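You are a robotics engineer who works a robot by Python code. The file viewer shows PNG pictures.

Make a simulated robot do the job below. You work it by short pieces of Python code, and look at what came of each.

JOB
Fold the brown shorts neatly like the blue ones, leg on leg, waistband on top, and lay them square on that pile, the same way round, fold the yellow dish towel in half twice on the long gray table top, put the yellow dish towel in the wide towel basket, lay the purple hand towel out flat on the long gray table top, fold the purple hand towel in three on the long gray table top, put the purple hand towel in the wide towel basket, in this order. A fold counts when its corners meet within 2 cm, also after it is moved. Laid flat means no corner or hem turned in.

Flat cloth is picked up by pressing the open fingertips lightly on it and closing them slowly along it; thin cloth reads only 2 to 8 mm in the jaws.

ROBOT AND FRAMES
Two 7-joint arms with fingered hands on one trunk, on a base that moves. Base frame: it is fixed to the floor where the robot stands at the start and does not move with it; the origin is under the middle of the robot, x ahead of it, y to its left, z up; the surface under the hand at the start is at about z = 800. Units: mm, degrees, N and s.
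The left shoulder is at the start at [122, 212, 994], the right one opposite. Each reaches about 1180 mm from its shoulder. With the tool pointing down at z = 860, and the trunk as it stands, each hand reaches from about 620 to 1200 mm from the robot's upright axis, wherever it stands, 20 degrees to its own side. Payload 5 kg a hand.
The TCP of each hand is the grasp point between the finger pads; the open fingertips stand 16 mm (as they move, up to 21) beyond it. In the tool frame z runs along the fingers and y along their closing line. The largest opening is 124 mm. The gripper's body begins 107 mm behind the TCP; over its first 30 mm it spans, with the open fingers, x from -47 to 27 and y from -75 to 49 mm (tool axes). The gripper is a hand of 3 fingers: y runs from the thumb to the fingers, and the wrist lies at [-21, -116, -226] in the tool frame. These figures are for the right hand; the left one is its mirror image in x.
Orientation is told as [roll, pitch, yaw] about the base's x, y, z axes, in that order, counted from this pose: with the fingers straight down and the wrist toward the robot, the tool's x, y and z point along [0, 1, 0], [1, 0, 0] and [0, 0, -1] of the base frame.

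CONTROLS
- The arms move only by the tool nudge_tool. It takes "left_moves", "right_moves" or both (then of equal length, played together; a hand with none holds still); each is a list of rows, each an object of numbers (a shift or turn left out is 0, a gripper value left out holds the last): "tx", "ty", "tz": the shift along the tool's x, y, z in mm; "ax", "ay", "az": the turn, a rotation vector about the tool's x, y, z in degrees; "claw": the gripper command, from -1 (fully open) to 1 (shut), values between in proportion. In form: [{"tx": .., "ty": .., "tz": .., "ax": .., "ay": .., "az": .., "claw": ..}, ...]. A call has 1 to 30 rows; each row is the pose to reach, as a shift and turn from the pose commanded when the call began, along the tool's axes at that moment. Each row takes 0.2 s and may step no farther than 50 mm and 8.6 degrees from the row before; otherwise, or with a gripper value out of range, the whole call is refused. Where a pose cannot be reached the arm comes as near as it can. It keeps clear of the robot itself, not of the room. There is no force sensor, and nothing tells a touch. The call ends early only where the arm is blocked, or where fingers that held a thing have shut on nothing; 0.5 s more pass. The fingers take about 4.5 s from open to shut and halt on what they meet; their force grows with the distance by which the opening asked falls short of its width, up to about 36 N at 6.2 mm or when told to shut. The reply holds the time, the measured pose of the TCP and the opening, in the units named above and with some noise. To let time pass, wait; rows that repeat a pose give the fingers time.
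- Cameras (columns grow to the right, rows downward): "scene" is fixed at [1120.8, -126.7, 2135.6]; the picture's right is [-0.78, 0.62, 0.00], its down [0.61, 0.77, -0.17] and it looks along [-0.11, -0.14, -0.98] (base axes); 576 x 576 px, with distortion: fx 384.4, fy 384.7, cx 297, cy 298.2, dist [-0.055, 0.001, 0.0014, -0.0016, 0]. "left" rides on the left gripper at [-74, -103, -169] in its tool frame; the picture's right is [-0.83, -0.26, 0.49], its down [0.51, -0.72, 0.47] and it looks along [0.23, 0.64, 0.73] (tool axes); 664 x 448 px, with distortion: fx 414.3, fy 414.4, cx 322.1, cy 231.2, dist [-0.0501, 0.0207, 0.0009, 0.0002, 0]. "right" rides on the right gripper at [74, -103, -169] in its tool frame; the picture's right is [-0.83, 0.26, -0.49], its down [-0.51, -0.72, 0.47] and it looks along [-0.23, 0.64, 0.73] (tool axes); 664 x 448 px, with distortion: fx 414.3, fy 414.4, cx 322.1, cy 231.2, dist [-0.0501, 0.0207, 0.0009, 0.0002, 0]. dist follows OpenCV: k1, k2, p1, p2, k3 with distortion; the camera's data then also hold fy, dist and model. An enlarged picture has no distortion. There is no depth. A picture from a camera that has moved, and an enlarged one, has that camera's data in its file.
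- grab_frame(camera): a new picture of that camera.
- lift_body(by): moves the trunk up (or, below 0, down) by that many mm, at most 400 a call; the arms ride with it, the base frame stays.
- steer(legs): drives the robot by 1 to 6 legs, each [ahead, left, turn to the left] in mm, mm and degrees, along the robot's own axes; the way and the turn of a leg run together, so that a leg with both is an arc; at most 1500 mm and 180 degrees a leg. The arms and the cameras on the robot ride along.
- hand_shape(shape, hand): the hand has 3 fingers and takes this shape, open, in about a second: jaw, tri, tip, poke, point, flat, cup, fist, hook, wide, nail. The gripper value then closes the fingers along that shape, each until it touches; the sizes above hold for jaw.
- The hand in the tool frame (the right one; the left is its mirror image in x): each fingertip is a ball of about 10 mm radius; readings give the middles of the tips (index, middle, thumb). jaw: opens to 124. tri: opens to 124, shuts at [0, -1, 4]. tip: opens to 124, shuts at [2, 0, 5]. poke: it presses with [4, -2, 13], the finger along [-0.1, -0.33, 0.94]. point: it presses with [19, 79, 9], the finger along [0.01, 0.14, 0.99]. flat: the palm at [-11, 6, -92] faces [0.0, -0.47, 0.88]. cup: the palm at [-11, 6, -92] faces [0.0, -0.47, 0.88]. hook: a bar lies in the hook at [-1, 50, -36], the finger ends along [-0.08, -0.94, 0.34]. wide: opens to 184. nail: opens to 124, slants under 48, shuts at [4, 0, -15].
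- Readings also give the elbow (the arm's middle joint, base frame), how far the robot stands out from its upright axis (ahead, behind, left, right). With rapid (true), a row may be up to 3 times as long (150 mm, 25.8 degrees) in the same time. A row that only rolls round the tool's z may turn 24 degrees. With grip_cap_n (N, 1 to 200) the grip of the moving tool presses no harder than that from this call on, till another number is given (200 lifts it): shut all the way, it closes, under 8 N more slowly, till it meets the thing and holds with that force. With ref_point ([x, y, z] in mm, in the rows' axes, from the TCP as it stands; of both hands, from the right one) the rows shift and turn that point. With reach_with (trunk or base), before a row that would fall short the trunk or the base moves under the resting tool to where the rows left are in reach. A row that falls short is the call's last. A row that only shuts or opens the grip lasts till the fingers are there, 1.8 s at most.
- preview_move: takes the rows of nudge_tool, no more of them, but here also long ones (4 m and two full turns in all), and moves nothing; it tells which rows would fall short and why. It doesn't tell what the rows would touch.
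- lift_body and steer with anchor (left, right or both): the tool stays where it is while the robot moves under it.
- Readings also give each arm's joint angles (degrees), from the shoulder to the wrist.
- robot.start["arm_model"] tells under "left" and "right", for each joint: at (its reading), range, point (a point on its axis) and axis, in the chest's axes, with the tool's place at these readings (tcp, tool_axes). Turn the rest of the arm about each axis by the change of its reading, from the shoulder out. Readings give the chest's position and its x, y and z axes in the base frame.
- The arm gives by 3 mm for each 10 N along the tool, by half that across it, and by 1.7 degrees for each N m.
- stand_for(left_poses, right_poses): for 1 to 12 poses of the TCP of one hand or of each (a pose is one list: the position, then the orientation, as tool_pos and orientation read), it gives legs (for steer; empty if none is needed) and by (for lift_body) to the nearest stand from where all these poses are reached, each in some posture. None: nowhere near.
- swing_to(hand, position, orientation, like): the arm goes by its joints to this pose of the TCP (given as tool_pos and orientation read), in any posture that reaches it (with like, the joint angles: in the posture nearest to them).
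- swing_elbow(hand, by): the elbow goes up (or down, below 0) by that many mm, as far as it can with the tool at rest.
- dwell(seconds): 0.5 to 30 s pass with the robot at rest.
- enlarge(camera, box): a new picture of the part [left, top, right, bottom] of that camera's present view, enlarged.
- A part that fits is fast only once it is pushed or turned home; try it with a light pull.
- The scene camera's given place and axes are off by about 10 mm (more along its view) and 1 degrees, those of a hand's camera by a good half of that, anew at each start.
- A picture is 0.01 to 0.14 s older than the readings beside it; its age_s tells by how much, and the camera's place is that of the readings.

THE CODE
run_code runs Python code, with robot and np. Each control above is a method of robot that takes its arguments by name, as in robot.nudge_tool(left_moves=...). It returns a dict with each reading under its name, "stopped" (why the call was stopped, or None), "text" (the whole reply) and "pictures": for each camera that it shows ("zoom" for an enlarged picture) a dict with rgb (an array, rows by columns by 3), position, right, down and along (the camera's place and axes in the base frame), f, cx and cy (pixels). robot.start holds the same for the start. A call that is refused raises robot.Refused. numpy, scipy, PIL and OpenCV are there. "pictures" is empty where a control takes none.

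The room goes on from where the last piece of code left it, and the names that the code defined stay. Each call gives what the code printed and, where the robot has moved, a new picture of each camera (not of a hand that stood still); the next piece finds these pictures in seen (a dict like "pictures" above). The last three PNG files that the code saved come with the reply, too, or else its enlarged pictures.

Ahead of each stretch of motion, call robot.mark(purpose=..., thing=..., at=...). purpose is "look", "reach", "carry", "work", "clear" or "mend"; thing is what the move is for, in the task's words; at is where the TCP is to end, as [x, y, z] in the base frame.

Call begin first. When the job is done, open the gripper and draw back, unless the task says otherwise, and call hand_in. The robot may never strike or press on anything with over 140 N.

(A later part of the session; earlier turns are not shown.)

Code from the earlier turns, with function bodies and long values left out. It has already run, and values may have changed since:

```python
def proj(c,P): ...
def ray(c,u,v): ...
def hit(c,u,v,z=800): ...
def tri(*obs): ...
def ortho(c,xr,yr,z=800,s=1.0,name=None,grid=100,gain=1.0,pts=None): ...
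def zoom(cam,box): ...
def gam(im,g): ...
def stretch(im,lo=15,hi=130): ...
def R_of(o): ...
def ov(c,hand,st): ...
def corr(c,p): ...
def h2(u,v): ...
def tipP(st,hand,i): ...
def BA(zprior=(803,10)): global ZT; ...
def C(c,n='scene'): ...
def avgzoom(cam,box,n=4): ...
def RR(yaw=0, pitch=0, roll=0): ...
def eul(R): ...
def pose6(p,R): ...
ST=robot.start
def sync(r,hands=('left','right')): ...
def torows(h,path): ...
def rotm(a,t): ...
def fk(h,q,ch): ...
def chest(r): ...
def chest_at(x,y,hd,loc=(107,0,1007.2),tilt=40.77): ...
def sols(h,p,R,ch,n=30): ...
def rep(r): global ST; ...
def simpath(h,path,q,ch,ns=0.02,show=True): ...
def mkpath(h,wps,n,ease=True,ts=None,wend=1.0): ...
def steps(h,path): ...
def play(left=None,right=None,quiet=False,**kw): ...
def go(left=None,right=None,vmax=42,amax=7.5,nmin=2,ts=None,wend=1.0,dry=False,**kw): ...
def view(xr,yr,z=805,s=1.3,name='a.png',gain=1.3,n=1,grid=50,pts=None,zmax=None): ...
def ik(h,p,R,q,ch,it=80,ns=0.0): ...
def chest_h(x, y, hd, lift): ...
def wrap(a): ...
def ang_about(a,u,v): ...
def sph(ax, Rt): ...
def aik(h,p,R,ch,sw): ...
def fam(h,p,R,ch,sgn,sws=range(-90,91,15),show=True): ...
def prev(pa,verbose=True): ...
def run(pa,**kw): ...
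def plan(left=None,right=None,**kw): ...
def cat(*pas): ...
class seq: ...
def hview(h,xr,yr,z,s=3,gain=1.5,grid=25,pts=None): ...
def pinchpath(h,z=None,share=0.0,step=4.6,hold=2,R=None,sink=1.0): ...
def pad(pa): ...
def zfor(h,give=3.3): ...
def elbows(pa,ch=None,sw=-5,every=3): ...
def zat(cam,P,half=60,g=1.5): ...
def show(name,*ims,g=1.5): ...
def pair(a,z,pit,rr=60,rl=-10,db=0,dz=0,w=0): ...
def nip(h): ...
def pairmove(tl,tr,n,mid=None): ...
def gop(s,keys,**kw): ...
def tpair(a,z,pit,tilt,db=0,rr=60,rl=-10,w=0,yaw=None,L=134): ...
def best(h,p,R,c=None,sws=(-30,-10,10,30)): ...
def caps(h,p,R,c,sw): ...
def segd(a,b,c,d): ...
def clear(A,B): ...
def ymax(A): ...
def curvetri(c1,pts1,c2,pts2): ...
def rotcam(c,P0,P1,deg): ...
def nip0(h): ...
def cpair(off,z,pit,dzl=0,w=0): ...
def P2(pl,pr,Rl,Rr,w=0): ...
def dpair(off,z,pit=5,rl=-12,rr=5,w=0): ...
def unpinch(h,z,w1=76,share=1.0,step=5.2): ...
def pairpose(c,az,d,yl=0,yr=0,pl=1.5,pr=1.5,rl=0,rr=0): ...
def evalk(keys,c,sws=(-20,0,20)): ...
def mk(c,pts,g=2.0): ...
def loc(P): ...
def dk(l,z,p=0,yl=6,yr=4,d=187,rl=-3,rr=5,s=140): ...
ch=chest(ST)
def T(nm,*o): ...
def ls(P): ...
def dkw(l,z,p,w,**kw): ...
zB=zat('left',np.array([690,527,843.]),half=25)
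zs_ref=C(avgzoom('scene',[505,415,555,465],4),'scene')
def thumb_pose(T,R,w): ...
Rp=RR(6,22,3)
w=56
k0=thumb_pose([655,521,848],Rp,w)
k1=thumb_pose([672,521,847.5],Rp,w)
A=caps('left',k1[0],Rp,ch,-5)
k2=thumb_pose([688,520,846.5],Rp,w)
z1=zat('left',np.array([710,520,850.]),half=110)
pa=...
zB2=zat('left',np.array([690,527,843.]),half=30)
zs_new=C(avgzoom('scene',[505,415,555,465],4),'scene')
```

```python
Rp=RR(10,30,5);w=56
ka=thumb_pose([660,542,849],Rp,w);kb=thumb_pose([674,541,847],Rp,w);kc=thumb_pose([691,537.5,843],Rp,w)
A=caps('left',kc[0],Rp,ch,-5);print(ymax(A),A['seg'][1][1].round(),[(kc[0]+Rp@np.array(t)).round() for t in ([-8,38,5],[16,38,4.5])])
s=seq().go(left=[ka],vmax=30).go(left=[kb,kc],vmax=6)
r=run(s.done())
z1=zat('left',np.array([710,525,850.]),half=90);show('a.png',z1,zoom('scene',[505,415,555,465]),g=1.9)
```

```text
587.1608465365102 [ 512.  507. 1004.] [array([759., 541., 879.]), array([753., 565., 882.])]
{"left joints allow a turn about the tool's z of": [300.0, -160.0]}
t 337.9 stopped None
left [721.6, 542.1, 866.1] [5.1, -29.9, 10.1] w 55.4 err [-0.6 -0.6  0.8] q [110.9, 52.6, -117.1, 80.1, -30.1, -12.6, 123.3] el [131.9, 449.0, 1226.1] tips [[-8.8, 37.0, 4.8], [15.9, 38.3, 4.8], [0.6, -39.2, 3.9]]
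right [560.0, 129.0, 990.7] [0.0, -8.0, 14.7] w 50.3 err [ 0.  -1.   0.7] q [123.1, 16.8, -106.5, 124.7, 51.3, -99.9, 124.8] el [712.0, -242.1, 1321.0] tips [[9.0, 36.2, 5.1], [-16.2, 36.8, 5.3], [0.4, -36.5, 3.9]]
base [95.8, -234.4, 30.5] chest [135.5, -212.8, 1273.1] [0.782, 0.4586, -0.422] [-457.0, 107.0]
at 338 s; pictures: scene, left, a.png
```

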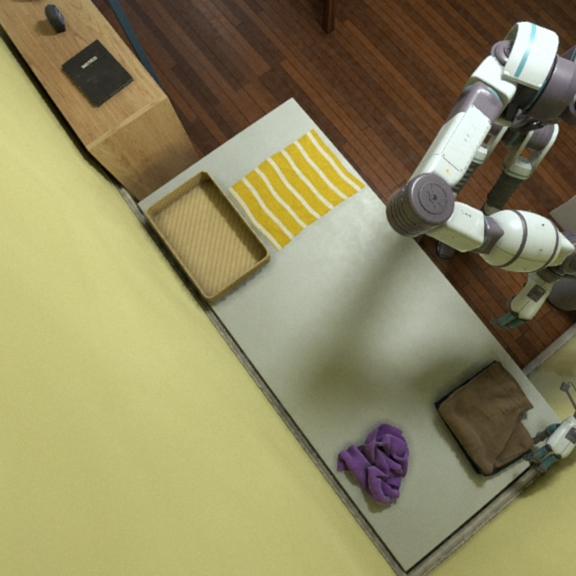

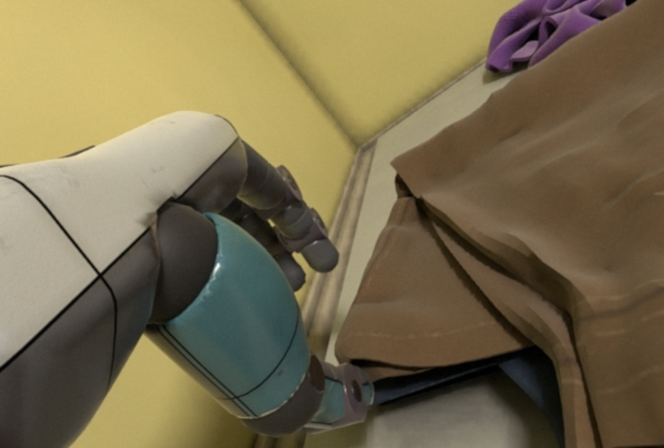

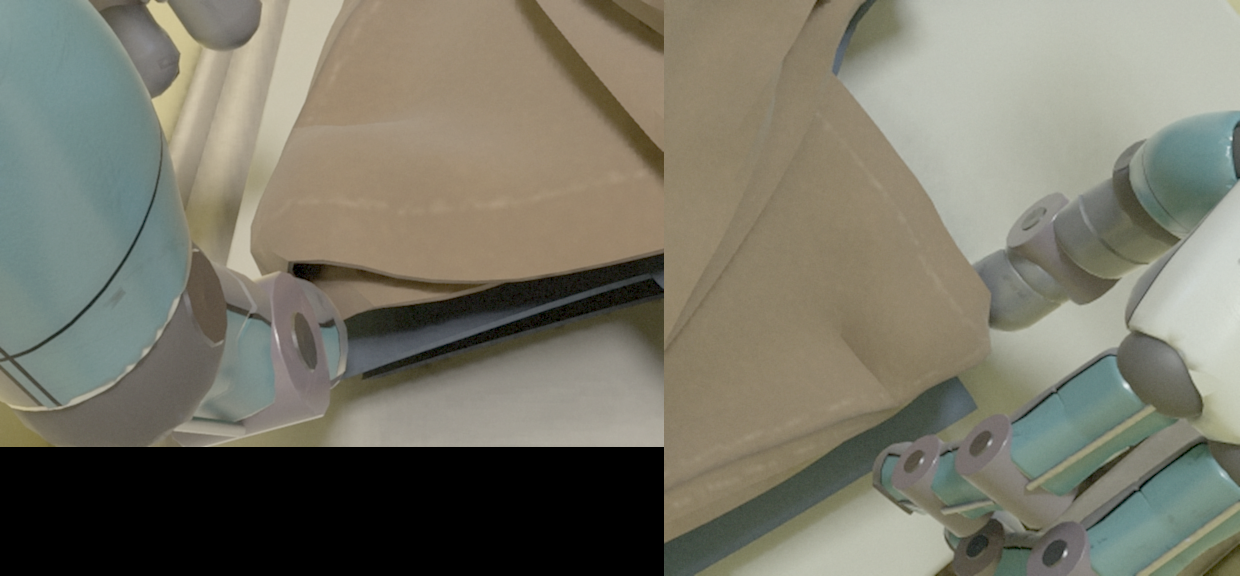

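```python
pa=plan(left=[thumb_pose([668,538,846],Rp,w),(np.array([620,524,878.]),RR(11,40,2),50),(np.array([560,515,876.]),RR(12,48,0),40)],vmax=25)
r=run(pa)
zB3=zat('left',np.array([690,527,843.]),half=30);zs_new=C(avgzoom('scene',[505,415,555,465],4),'scene')
show('a.png',zs_ref,zs_new,g=1.9);show('b.png',zB2,zB3,g=2.2)
```

```text
{"left joints allow a turn about the tool's z of": [10.0, -190.0]}
t 340.1 stopped None
left [560.5, 513.5, 877.1] [-0.1, -48.1, 12.3] w 41.3 err [ 0.5 -1.5  1.1] q [81.0, 73.5, -89.3, 98.3, -81.4, -26.9, 159.2] el [-61.3, 438.1, 1168.9] tips [[-7.7, 28.8, 5.4], [16.7, 30.2, 4.3], [0.3, -30.9, 2.9]]
right [560.3, 129.0, 990.6] [0.0, -8.0, 14.7] w 50.3 err [ 0.3 -1.   0.6] q [123.2, 16.8, -106.5, 124.8, 51.3, -99.9, 124.8] el [712.0, -242.0, 1320.0] tips [[9.0, 36.2, 5.1], [-16.2, 36.8, 5.3], [0.4, -36.5, 3.9]]
base [95.8, -234.4, 30.5] chest [135.6, -212.6, 1272.4] [0.7817, 0.4584, -0.4229] [-457.0, 107.0]
at 340 s; pictures: scene, left, a.png, b.png
```

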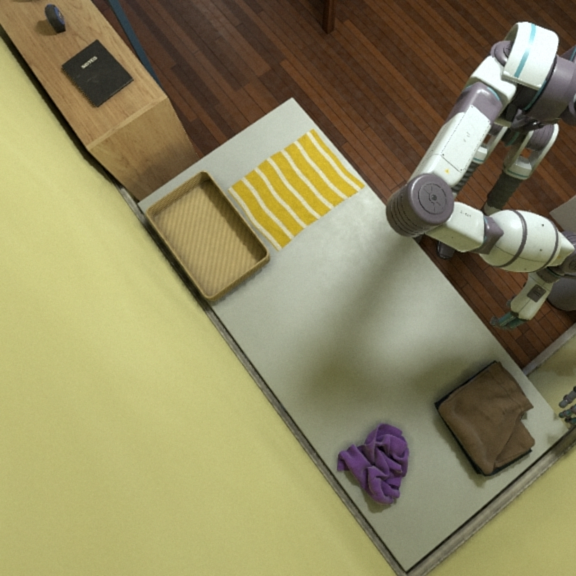

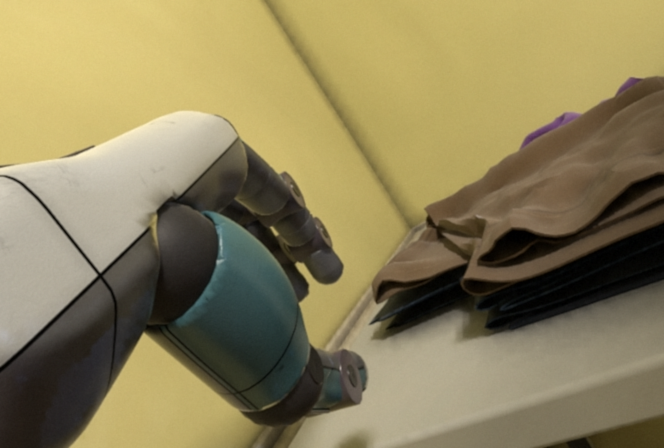

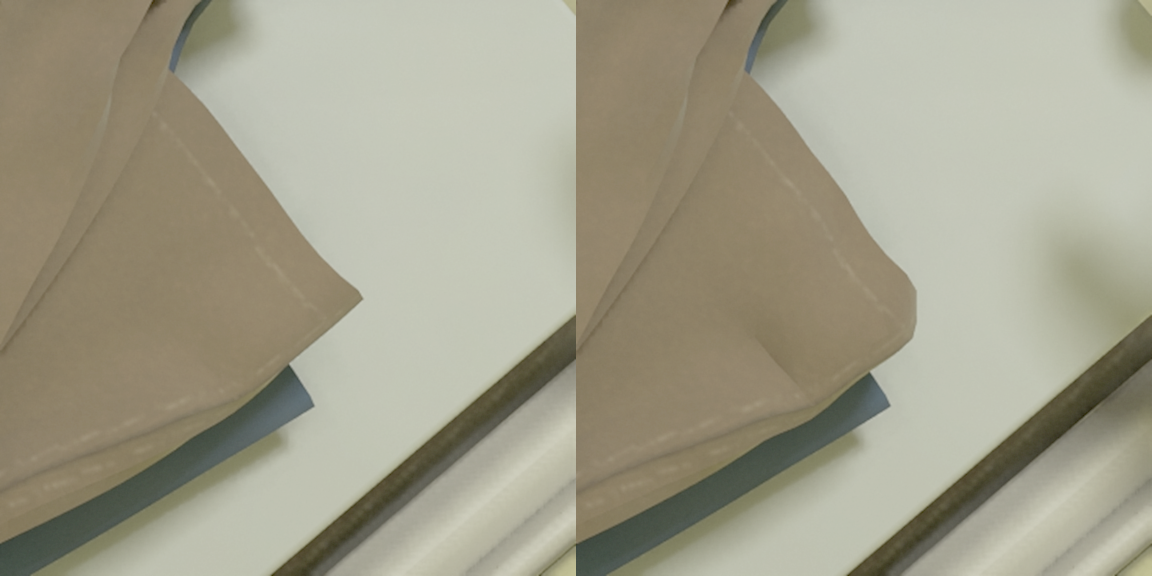

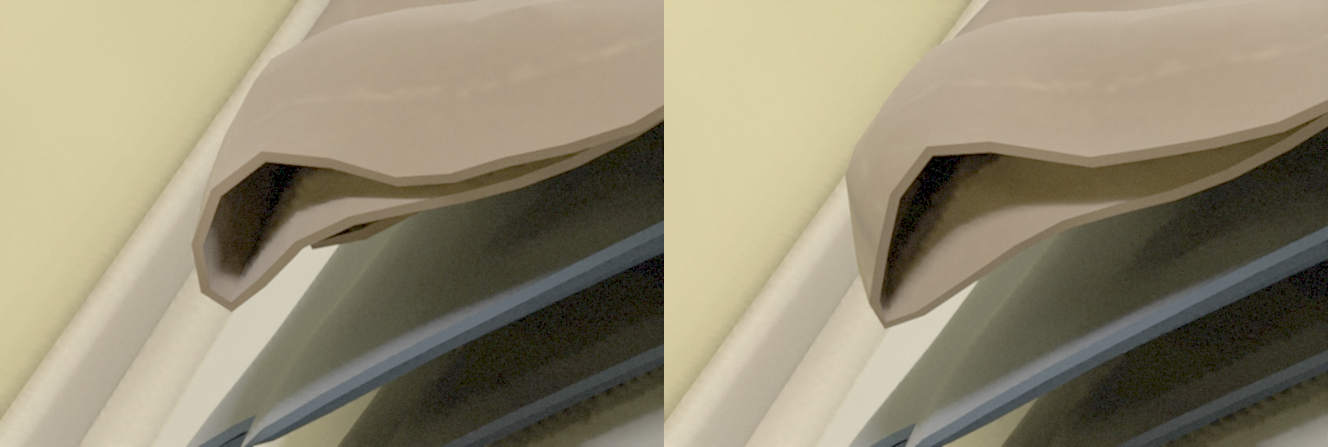

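```python
c=zB3
for xx in (690,694): 
    o=np.array(c['position']);P=hit(c,886-664,326,838);d=(P-o)/np.linalg.norm(P-o);print((o+d*(xx-o[0])/d[0]).round(1))
sc=C(robot.grab_frame(camera='scene')['pictures']['scene'])
ortho(sc,(-900,1300),(-2200,700),z=0,s=0.33,grid=200,name='c.png',gain=1.5)
zy=view((490,1000),(-860,-440),z=804,s=2,gain=1.1,n=4)
```

```text
[690.  544.4 838.6]
[694.  546.2 837.6]
at 340 s; pictures: c.png, a.png
```

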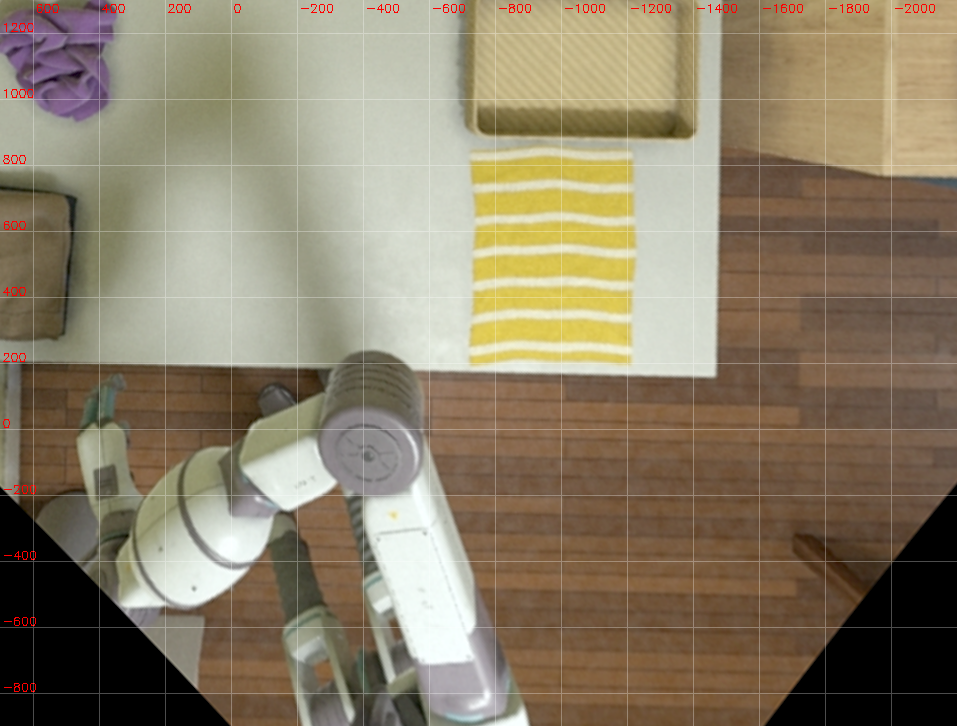

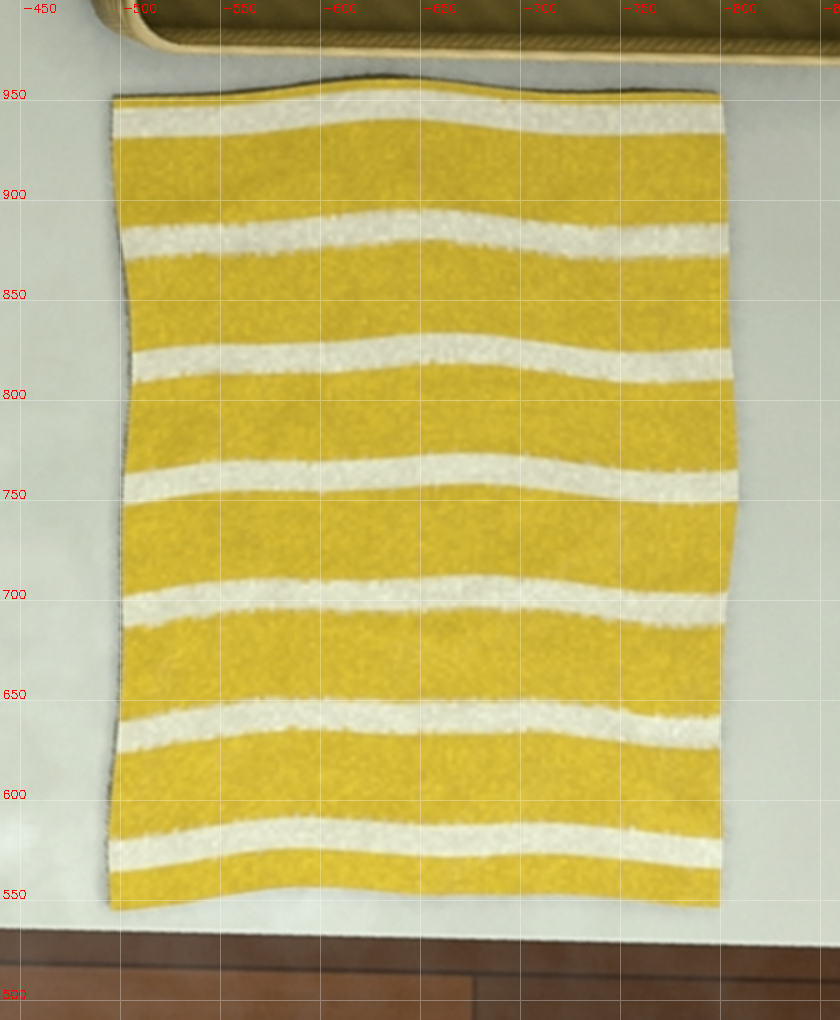

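```python
def marg(h,p,R,c,sws=(-40,-20,0,20)):
    f=fam(h,np.array(p,float),R,c,-1,list(sws),False)
    return [(a[0],int(a[2]),int(a[1][5])) for a in f]
for bx,lf in [(-60,270),(-110,270),(-110,150),(-110,50),(-160,150),(-160,50),(-200,0)]:
    c=chest_h(bx,-647,0,lf);print(bx,lf)
    for p,pt in [([555,-520,803],50),([520,-520,812],50),([710,-520,960],20),([900,-520,820],-5)]:
        print('   ',marg('left',p,RR(0,pt),c))
```

```text
-60 270
    [(-40, 21, -55), (-20, 21, -71), (0, 21, -85), (20, 16, -97)]
    [(-40, 17, -58), (-20, 17, -74), (0, 17, -88), (20, 12, -102)]
    [(-40, 26, -79), (-20, 26, -75), (0, 26, -69), (20, 26, -63)]
    [(-40, 41, -68), (-20, 46, -62), (0, 48, -53), (20, 33, -44)]
-110 270
    [(-40, 26, -53), (-20, 26, -67), (0, 26, -80), (20, 19, -92)]
    [(-40, 22, -55), (-20, 22, -70), (0, 22, -83), (20, 17, -96)]
    [(-40, 33, -75), (-20, 33, -71), (0, 33, -65), (20, 27, -58)]
    [(-40, 35, -62), (-20, 39, -57), (0, 40, -50), (20, 35, -42)]
-110 150
    [(-40, 11, -61), (-20, 11, -73), (0, 11, -85), (20, 11, -96)]
    [(-40, 7, -63), (-20, 7, -76), (0, 7, -89), (20, 7, -100)]
    [(-40, 27, -87), (-20, 27, -80), (0, 27, -71), (20, 26, -61)]
    [(-40, 38, -76), (-20, 46, -68), (0, 47, -59), (20, 34, -49)]
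-110 50
    [(-40, 1, -70), (-20, 1, -80), (0, 1, -90), (20, 1, -98)]
    [(-40, -3, -73), (-20, -3, -84), (0, -3, -94), (20, -3, -102)]
    [(-40, 18, -96), (-20, 25, -87), (0, 25, -75), (20, 10, -62)]
    [(-40, 29, -85), (-20, 38, -76), (0, 41, -66), (20, 29, -55)]
-160 150
    [(-40, 16, -58), (-20, 16, -69), (0, 16, -80), (20, 16, -90)]
    [(-40, 12, -61), (-20, 12, -72), (0, 12, -84), (20, 12, -94)]
    [(-40, 31, -83), (-20, 35, -76), (0, 35, -67), (20, 28, -57)]
    [(-40, 35, -69), (-20, 38, -63), (0, 40, -56), (20, 35, -49)]
-160 50
    [(-40, 7, -67), (-20, 7, -76), (0, 7, -84), (20, 7, -91)]
    [(-40, 2, -70), (-20, 2, -80), (0, 2, -88), (20, 2, -95)]
    [(-40, 22, -92), (-20, 31, -83), (0, 33, -71), (20, 12, -59)]
    [(-40, 35, -79), (-20, 42, -72), (0, 41, -63), (20, 32, -54)]
-200 0
    [(-40, 8, -70), (-20, 8, -76), (0, 8, -82), (20, 8, -87)]
    [(-40, 3, -74), (-20, 3, -80), (0, 3, -86), (20, 3, -91)]
    [(-40, 23, -91), (-20, 32, -82), (0, 27, -70), (20, 7, -57)]
    [(-40, 33, -77), (-20, 37, -71), (0, 35, -64), (20, 28, -57)]
at 340 s; pictures: none, as the robot has not moved
```

```python
def base_now():
    k=[k for k in ST if 'base' in k.lower()];return k
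print(base_now())
b=np.array([95.8,-234.4]);hd=30.5
def relp(a,l,z): c,s=np.cos(np.radians(hd)),np.sin(np.radians(hd));return np.array([b[0]+a*c-l*s,b[1]+a*s+l*c,z])
robot.mark(purpose='reach',thing='yellow dish towel',at=[560,-520,940])
pa=plan(left=[(np.array([560,440,945.]),RR(20,45,0),44),(relp(670,127,945),RR(hd,45,0),50)],right=[(relp(670,-127,945),RR(hd,45,0),50)])
print([int(clear(caps('left',a[0],a[1],ch,-5),caps('right',c[0],c[1],ch,-5))) for a,c in zip(pa['left'],pa['right'])])
r=run(pa)
r=robot.steer(legs=[[0,0,-30.5],[-206,-413,0]]);rep(r);sync(r)
ch=chest(ST)
pl=robot.grab_frame(camera='left')['pictures']['left'];pr=robot.grab_frame(camera='right')['pictures']['right']
show('b.png',pl,pr,g=1.1)
```

```text
[]
[250, 240, 210, 188, 168, 145, 121, 98, 79, 65]
{"left joints allow a turn about the tool's z of": [100.0, -120.0], "right joints allow a turn about the tool's z of": [50.0, -90.0]}
t 343.1 stopped None
left [608.9, 213.9, 945.7] [-0.1, -44.8, 30.7] w 49.7 err [ 0.3 -1.2  0.7] q [86.7, 53.2, -95.9, 131.9, -25.0, -81.2, 98.2] el [99.0, 431.0, 1112.9] tips [[-9.1, 33.7, 4.6], [15.3, 34.6, 4.1], [-0.1, -34.9, 3.2]]
right [737.3, -4.5, 945.5] [0.2, -45.1, 30.4] w 50.0 err [-0.2 -0.7  0.5] q [114.1, 45.7, -127.5, 131.7, -19.6, -89.0, 117.2] el [727.0, -484.8, 1238.0] tips [[8.7, 34.6, 4.7], [-16.7, 35.0, 4.7], [0.3, -36.1, 4.1]]
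base [95.8, -234.4, 30.5] chest [135.1, -212.8, 1273.3] [0.7823, 0.4587, -0.4215] [-457.0, 107.0]
t 349.3 stopped None
left [557.8, -528.5, 946.0] [-0.1, -44.8, 0.1] w 49.7 err [ -50.8 -743.6    1. ] q [86.7, 53.2, -95.8, 131.8, -24.9, -81.2, 98.1] el [227.8, -81.8, 1113.0] tips [[-9.1, 33.7, 4.6], [15.3, 34.6, 4.1], [-0.1, -34.9, 3.2]]
right [556.4, -781.1, 945.5] [0.2, -45.1, -0.2] w 50.0 err [-181.1 -777.3    0.5] q [114.1, 45.7, -127.5, 131.7, -19.6, -89.0, 117.2] el [303.0, -1189.2, 1237.9] tips [[8.7, 34.6, 4.7], [-16.7, 35.0, 4.7], [0.3, -36.1, 4.1]]
base [-113.7, -649.0, -0.1] chest [-67.9, -654.1, 1273.3] [0.9068, -0.0029, -0.4215] [-457.0, 106.0]
at 349 s; pictures: scene, right, left, b.png
```

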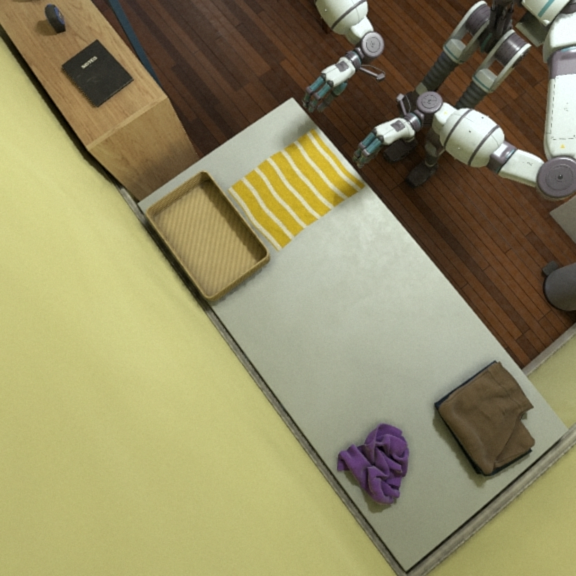

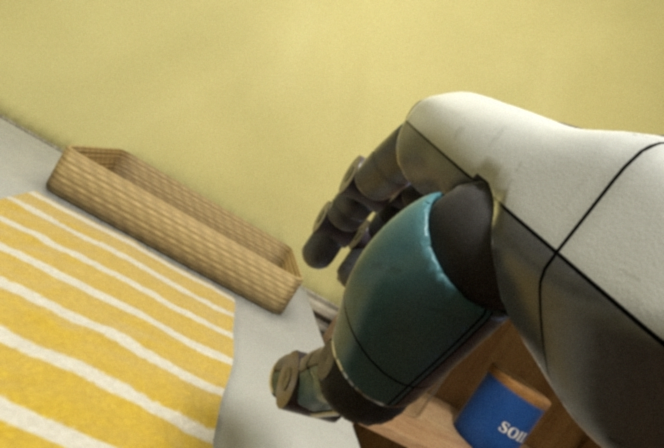

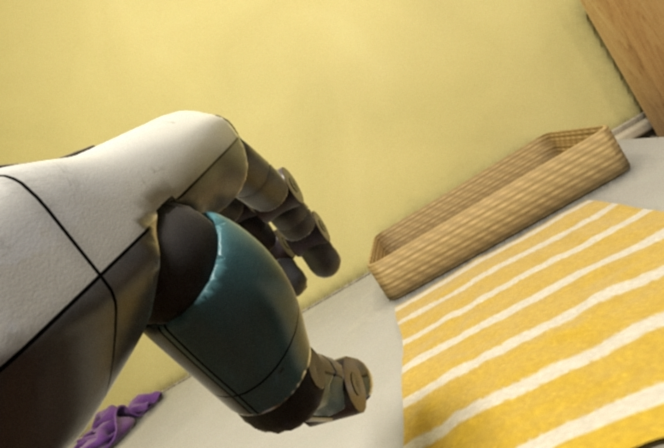

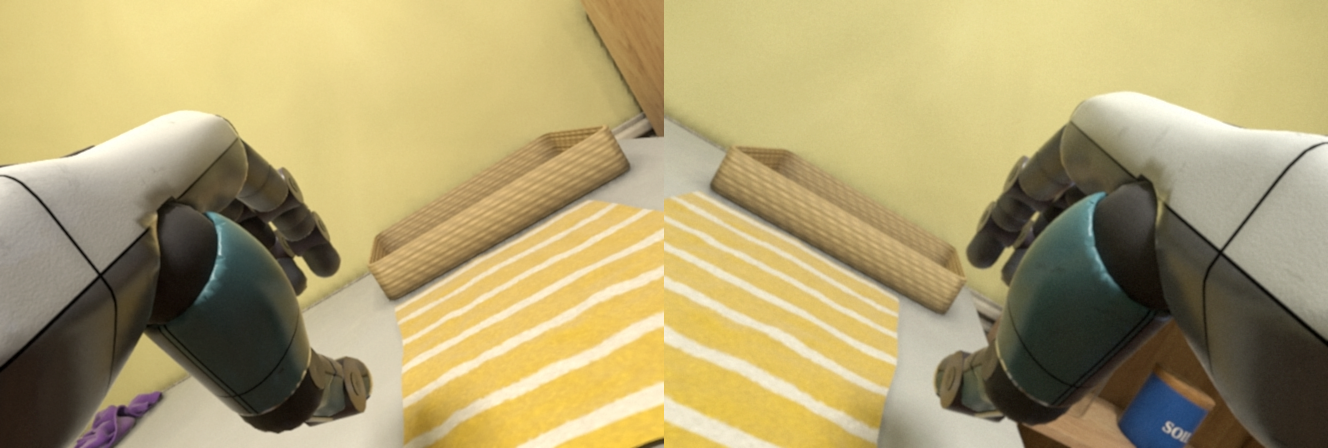

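```python
def fpose(F,R,w): return (np.array(F,float)-R@np.array([0,w/2+10.0,4.8]),R,w)
R50=RR(0,50,0)
kl=fpose([572,-521,840],R50,80);kr=fpose([572,-773,840],R50,80)
pa=plan(left=[(kl[0]+[-8,0,50],R50,72),kl],right=[(kr[0]+[-8,0,50],R50,72),kr],vmax=30)
r=run(pa)
pl=robot.grab_frame(camera='left')['pictures']['left'];pr=robot.grab_frame(camera='right')['pictures']['right']
show('b.png',pl,pr,g=1.1)
print([np.round([tipP(ST,h,i) for i in range(3)],1) for h in ('left','right')])
a=hview('left',(480,680),(-660,-460),803.5,s=3,gain=1.1);b_=hview('right',(480,680),(-840,-640),803.5,s=3,gain=1.1);show('a.png',a,b_)
```

```text
{"left joints allow a turn about the tool's z of": [120.0, -180.0], "right joints allow a turn about the tool's z of": [180.0, -120.0]}
t 351.7 stopped None
left [535.8, -520.3, 804.6] [-0.2, -50.1, 0.2] w 76.4 err [-0.4  0.7 -0.2] q [75.2, 49.3, -102.5, 119.0, -46.3, -81.5, 110.9] el [207.9, -103.1, 1041.9] tips [[-8.5, 49.3, 4.9], [15.7, 48.5, 5.5], [-0.2, -50.8, 3.4]]
right [537.0, -772.9, 804.7] [0.0, -49.7, -0.1] w 78.6 err [ 0.8  0.1 -0.1] q [91.6, 42.6, -122.2, 118.6, -39.0, -91.0, 119.4] el [282.9, -1168.0, 1099.2] tips [[8.3, 49.3, 5.4], [-16.0, 48.6, 4.9], [-0.9, -50.8, 4.3]]
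base [-113.7, -649.1, -0.1] chest [-67.9, -653.8, 1273.3] [0.9068, -0.003, -0.4215] [-457.0, 106.0]
[array([[ 571.2, -528.7,  839.3],
       [ 571.1, -504.5,  838.2],
       [ 505.8, -520.6,  763.4]]), array([[ 573. , -764.7,  838.8],
       [ 572.1, -789. ,  838.6],
       [ 507.4, -773.7,  763.2]])]
at 352 s; pictures: scene, right, left, b.png, a.png
```

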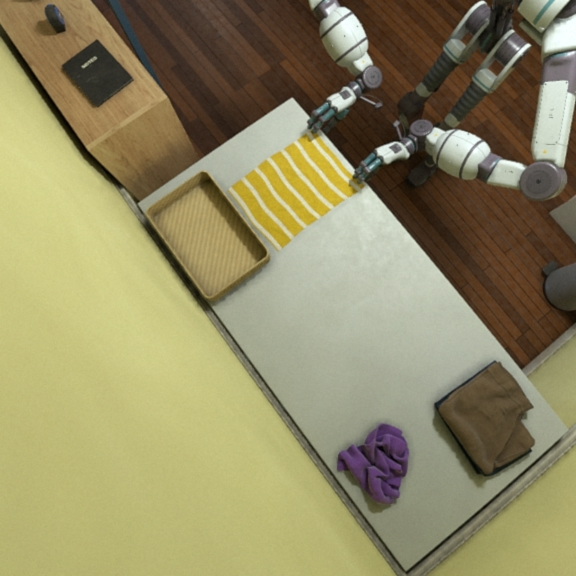

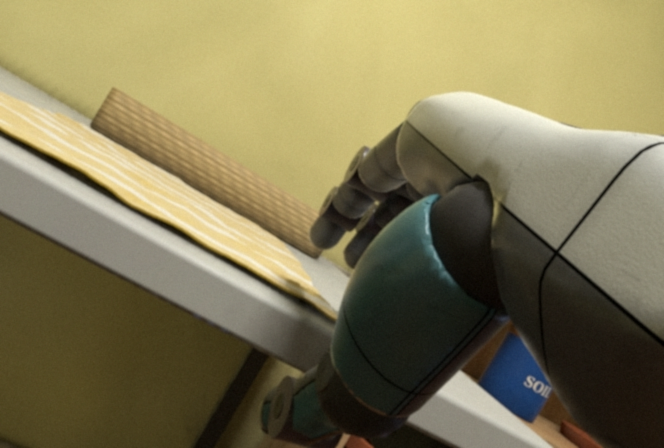

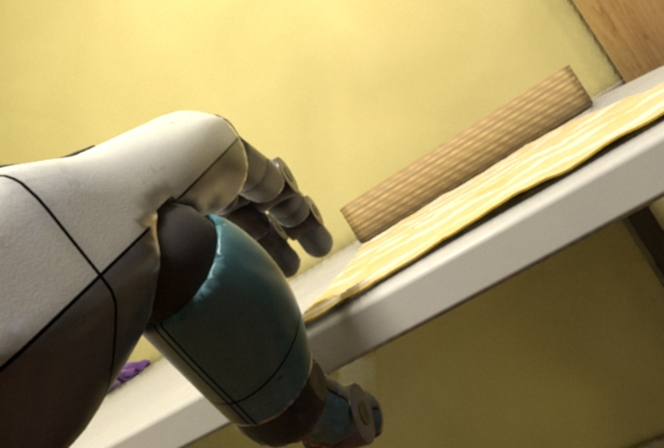

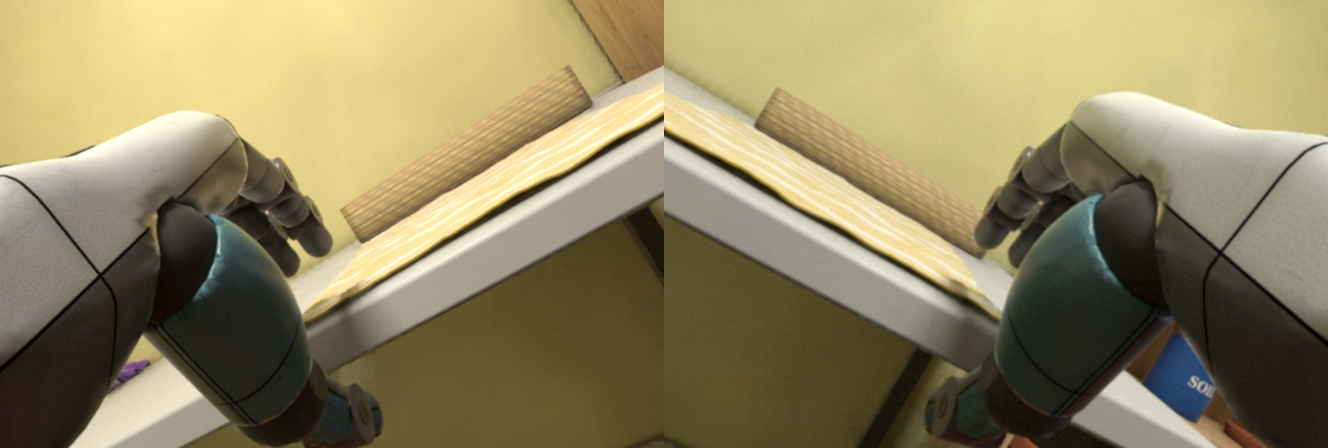

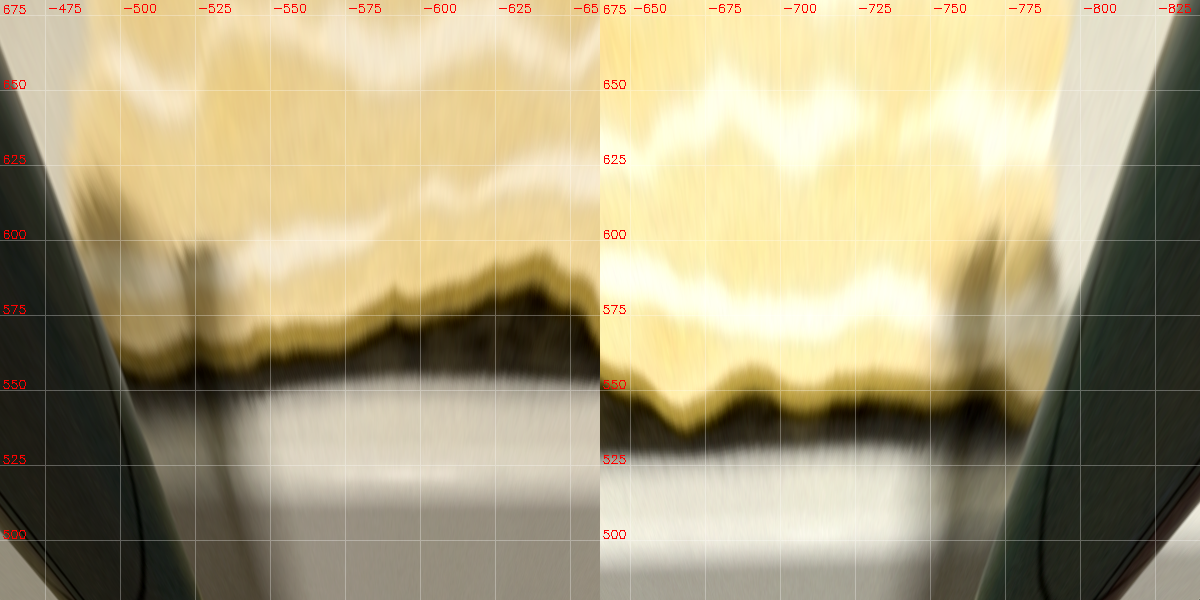

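```python
kl=fpose([575,-521,813],R50,80);kr=fpose([575,-773,811],R50,80)
r=run(plan(left=[kl],right=[kr],vmax=10))
print([np.round([tipP(ST,h,i) for i in range(3)],1) for h in ('left','right')])
a=zat('left',np.array([560,-521,810.]),half=70);b_=zat('right',np.array([560,-773,810.]),half=70);show('b.png',a,b_,g=1.1)
view((480,680),(-840,-460),z=806,s=2.5,gain=1.1,n=2)
```

```text
{"left joints allow a turn about the tool's z of": [120.0, -180.0], "right joints allow a turn about the tool's z of": [180.0, -120.0]}
t 353.0 stopped None
left [539.4, -520.3, 777.5] [-0.2, -50.1, 0.2] w 76.6 err [ 0.2  0.7 -0.3] q [74.3, 47.8, -103.4, 115.5, -47.8, -81.1, 113.2] el [209.9, -111.9, 1031.9] tips [[-8.5, 49.3, 4.9], [15.7, 48.5, 5.5], [-0.2, -50.8, 3.4]]
right [539.8, -773.4, 775.9] [0.0, -49.7, 0.0] w 78.6 err [ 0.6 -0.4  0.1] q [89.7, 41.2, -122.6, 115.0, -40.2, -90.6, 121.4] el [284.1, -1159.2, 1084.9] tips [[8.3, 49.3, 5.4], [-16.0, 48.6, 4.9], [-0.9, -50.8, 4.3]]
base [-113.7, -649.1, -0.1] chest [-67.6, -653.9, 1273.1] [0.9066, -0.0029, -0.4221] [-457.0, 106.0]
[array([[ 574.8, -528.7,  812.2],
       [ 574.7, -504.5,  811.1],
       [ 509.4, -520.6,  736.3]]), array([[ 575.8, -765.1,  810. ],
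       [ 575. , -789.4,  809.8],
       [ 510.2, -774.3,  734.4]])]
at 353 s; pictures: scene, right, left, b.png, a.png
```

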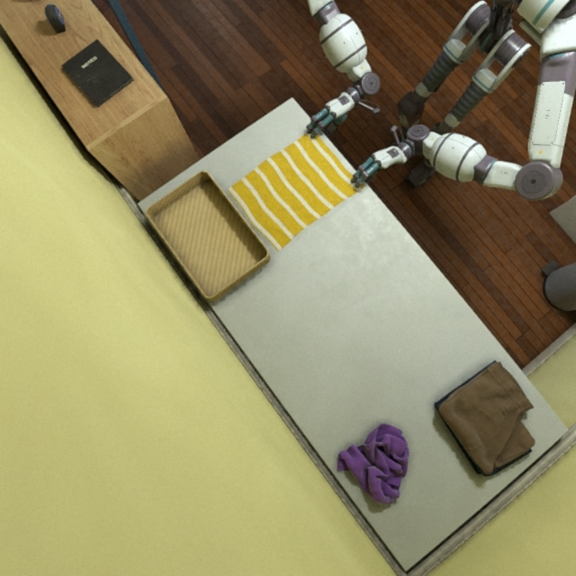

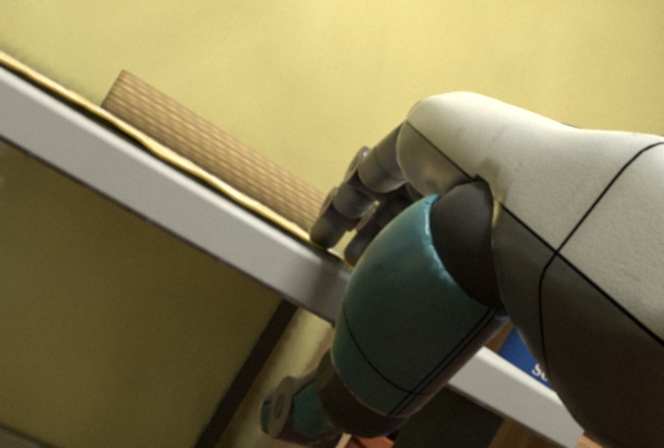

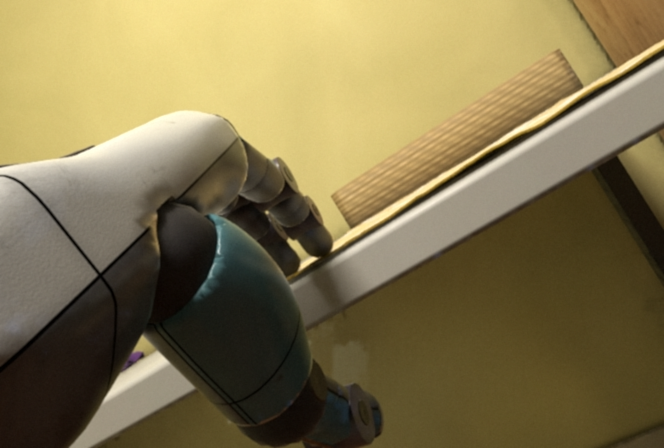

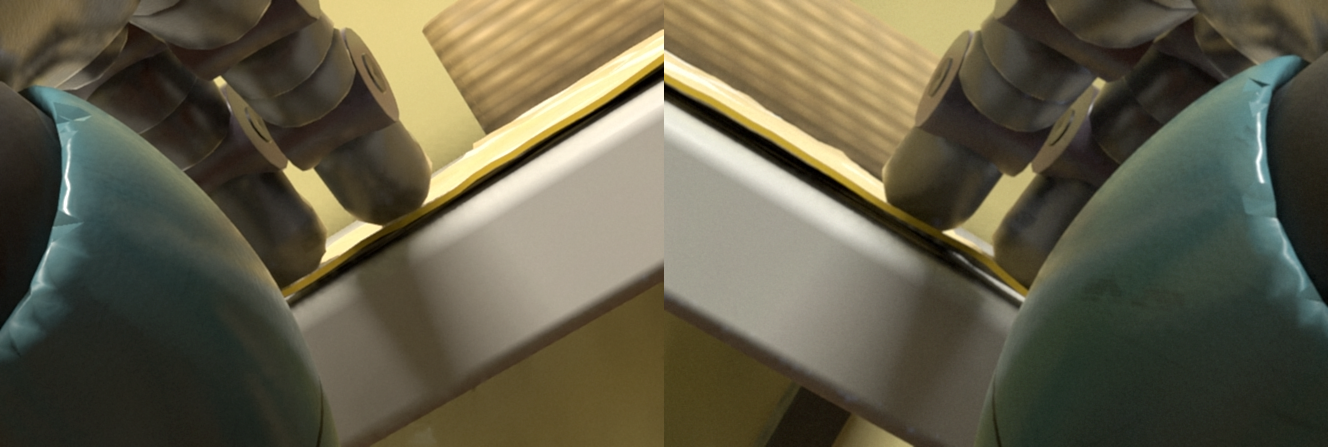

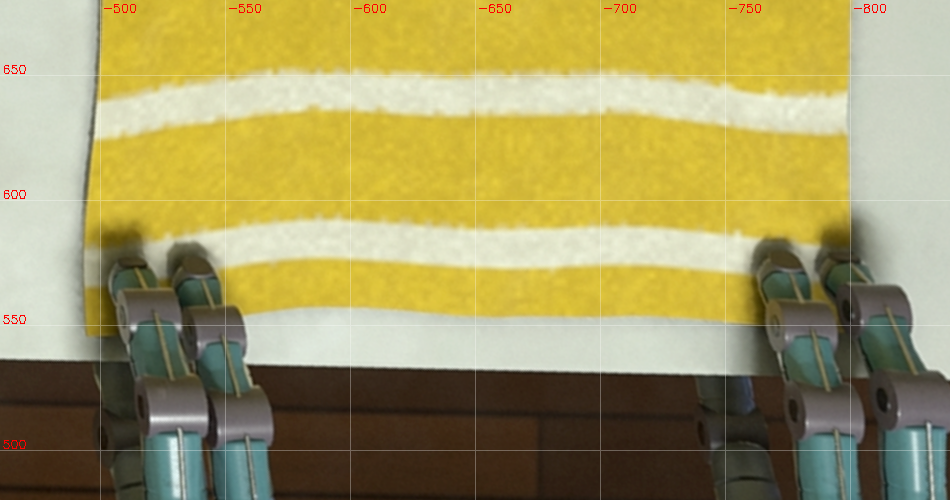

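```python
kl=fpose([579,-516,808],R50,80);kr=fpose([579,-768,806],R50,80)
r=run(plan(left=[kl],right=[kr],vmax=5,nmin=3))
print([np.round([tipP(ST,h,i) for i in range(3)],1) for h in ('left','right')])
a=zat('left',np.array([560,-521,810.]),half=50);b_=zat('right',np.array([560,-773,810.]),half=50);show('b.png',a,b_,g=1.1)
```

```text
{"left joints allow a turn about the tool's z of": [120.0, -190.0], "right joints allow a turn about the tool's z of": [180.0, -120.0]}
t 354.2 stopped None
left [542.1, -516.3, 774.7] [-0.3, -50.4, 0.2] w 78.1 err [-1.1 -0.3  1.9] q [74.0, 48.0, -103.3, 114.7, -48.4, -80.5, 114.0] el [208.1, -110.9, 1031.9] tips [[-8.8, 50.3, 4.8], [15.8, 50.7, 5.3], [-0.2, -50.8, 3.4]]
right [543.7, -767.9, 772.6] [0.0, -50.3, -0.1] w 81.4 err [0.5 0.1 1.8] q [89.0, 40.3, -122.2, 113.7, -40.6, -90.7, 121.6] el [286.1, -1153.1, 1079.1] tips [[8.1, 51.1, 4.7], [-15.5, 51.7, 4.6], [-0.9, -50.8, 4.3]]
base [-113.7, -649.1, -0.1] chest [-69.0, -653.9, 1273.3] [0.907, -0.003, -0.4212] [-457.0, 106.0]
[array([[ 577.9, -525. ,  810.4],
       [ 578.5, -500.4,  810.3],
       [ 512.3, -516.6,  733.4]]), array([[ 580. , -759.9,  808.9],
       [ 580.2, -783.5,  809.4],
       [ 514.6, -768.7,  730.8]])]
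at 354 s; pictures: scene, right, left, b.png
```

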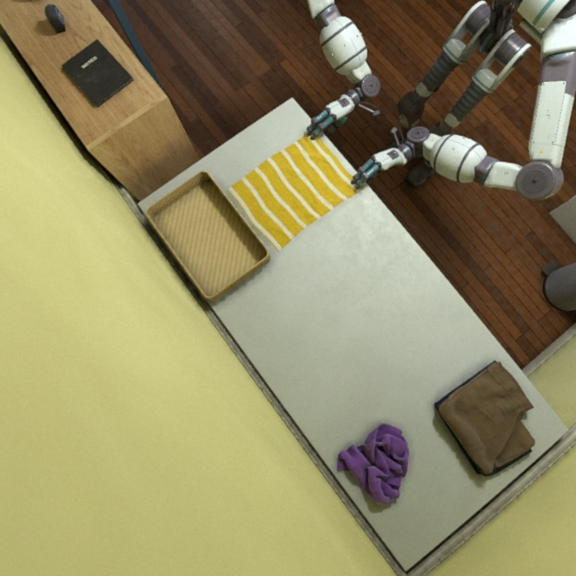

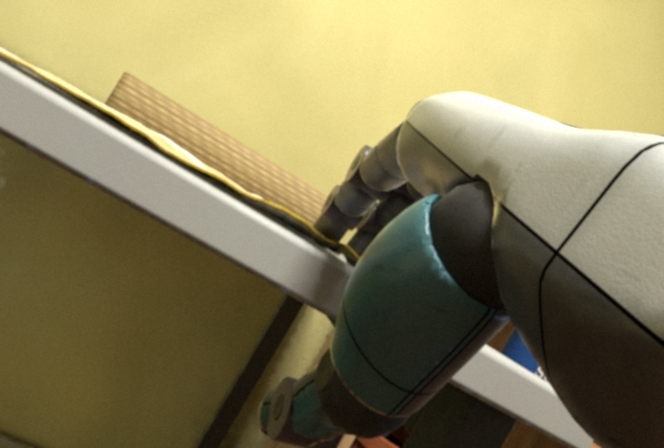

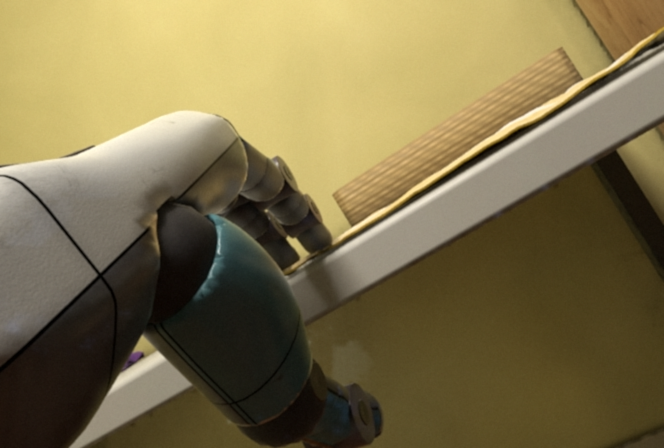

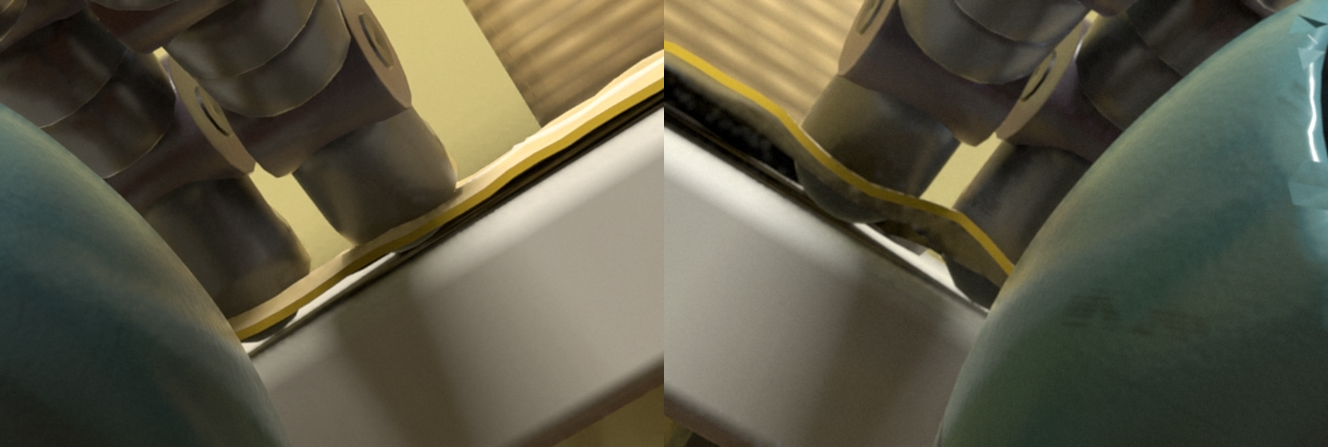

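```python
robot.mark(purpose='work',thing='yellow dish towel',at=[525,-516,800])
def frows(F0,F1,w0,w1,n,R,ease=True):
    out=[]
    for i in range(1,n+1):
        u=i/n;s=0.45*u+0.55*(3*u*u-2*u**3) if ease else u
        out.append(fpose(np.array(F0)*(1-s)+np.array(F1)*s,R,w0+(w1-w0)*u))
    return out
pa={'left':frows([579,-516,808],[542,-516,808],80,44,7,R50),'right':frows([579,-768,806],[537,-768,806.3],80,44,7,R50)}
r=run(pa)
print([np.round([tipP(ST,h,i) for i in range(3)],1) for h in ('left','right')])
a=zat('left',np.array([520,-521,795.]),half=90);b_=zat('right',np.array([520,-773,795.]),half=90);show('b.png',a,b_,g=1.1)
zy=view((470,1000),(-860,-440),z=805,s=1.8,gain=1.1,n=2)
```

```text
{"left joints allow a turn about the tool's z of": [310.0, -190.0], "right joints allow a turn about the tool's z of": [180.0, -310.0]}
t 356.1 stopped None
left [517.9, -515.7, 787.1] [-0.1, -50.2, 0.2] w 60.0 err [0.1 0.3 0.5] q [73.0, 49.5, -103.3, 118.5, -49.0, -82.4, 112.1] el [197.9, -101.9, 1034.0] tips [[-8.2, 50.3, 4.7], [15.4, 35.3, 6.5], [-0.2, -35.6, 3.9]]
right [512.9, -768.0, 785.2] [-0.1, -50.0, 0.0] w 57.7 err [0.1 0.  0.3] q [87.5, 42.1, -121.6, 118.2, -42.2, -92.8, 118.9] el [273.0, -1164.8, 1077.0] tips [[7.2, 48.0, 4.8], [-16.4, 34.5, 5.3], [-0.7, -34.8, 3.7]]
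base [-113.6, -649.1, -0.1] chest [-68.5, -653.8, 1274.3] [0.9076, -0.003, -0.4199] [-457.0, 106.0]
[array([[ 553.7, -523.8,  822.7],
       [ 545.5, -500.2,  810. ],
       [ 498.1, -516. ,  757.3]]), array([[ 547.4, -760.8,  818.9],
       [ 539.1, -784.4,  808.2],
       [ 493.4, -768.7,  756.2]])]
at 357 s; pictures: scene, right, left, b.png, a.png
```

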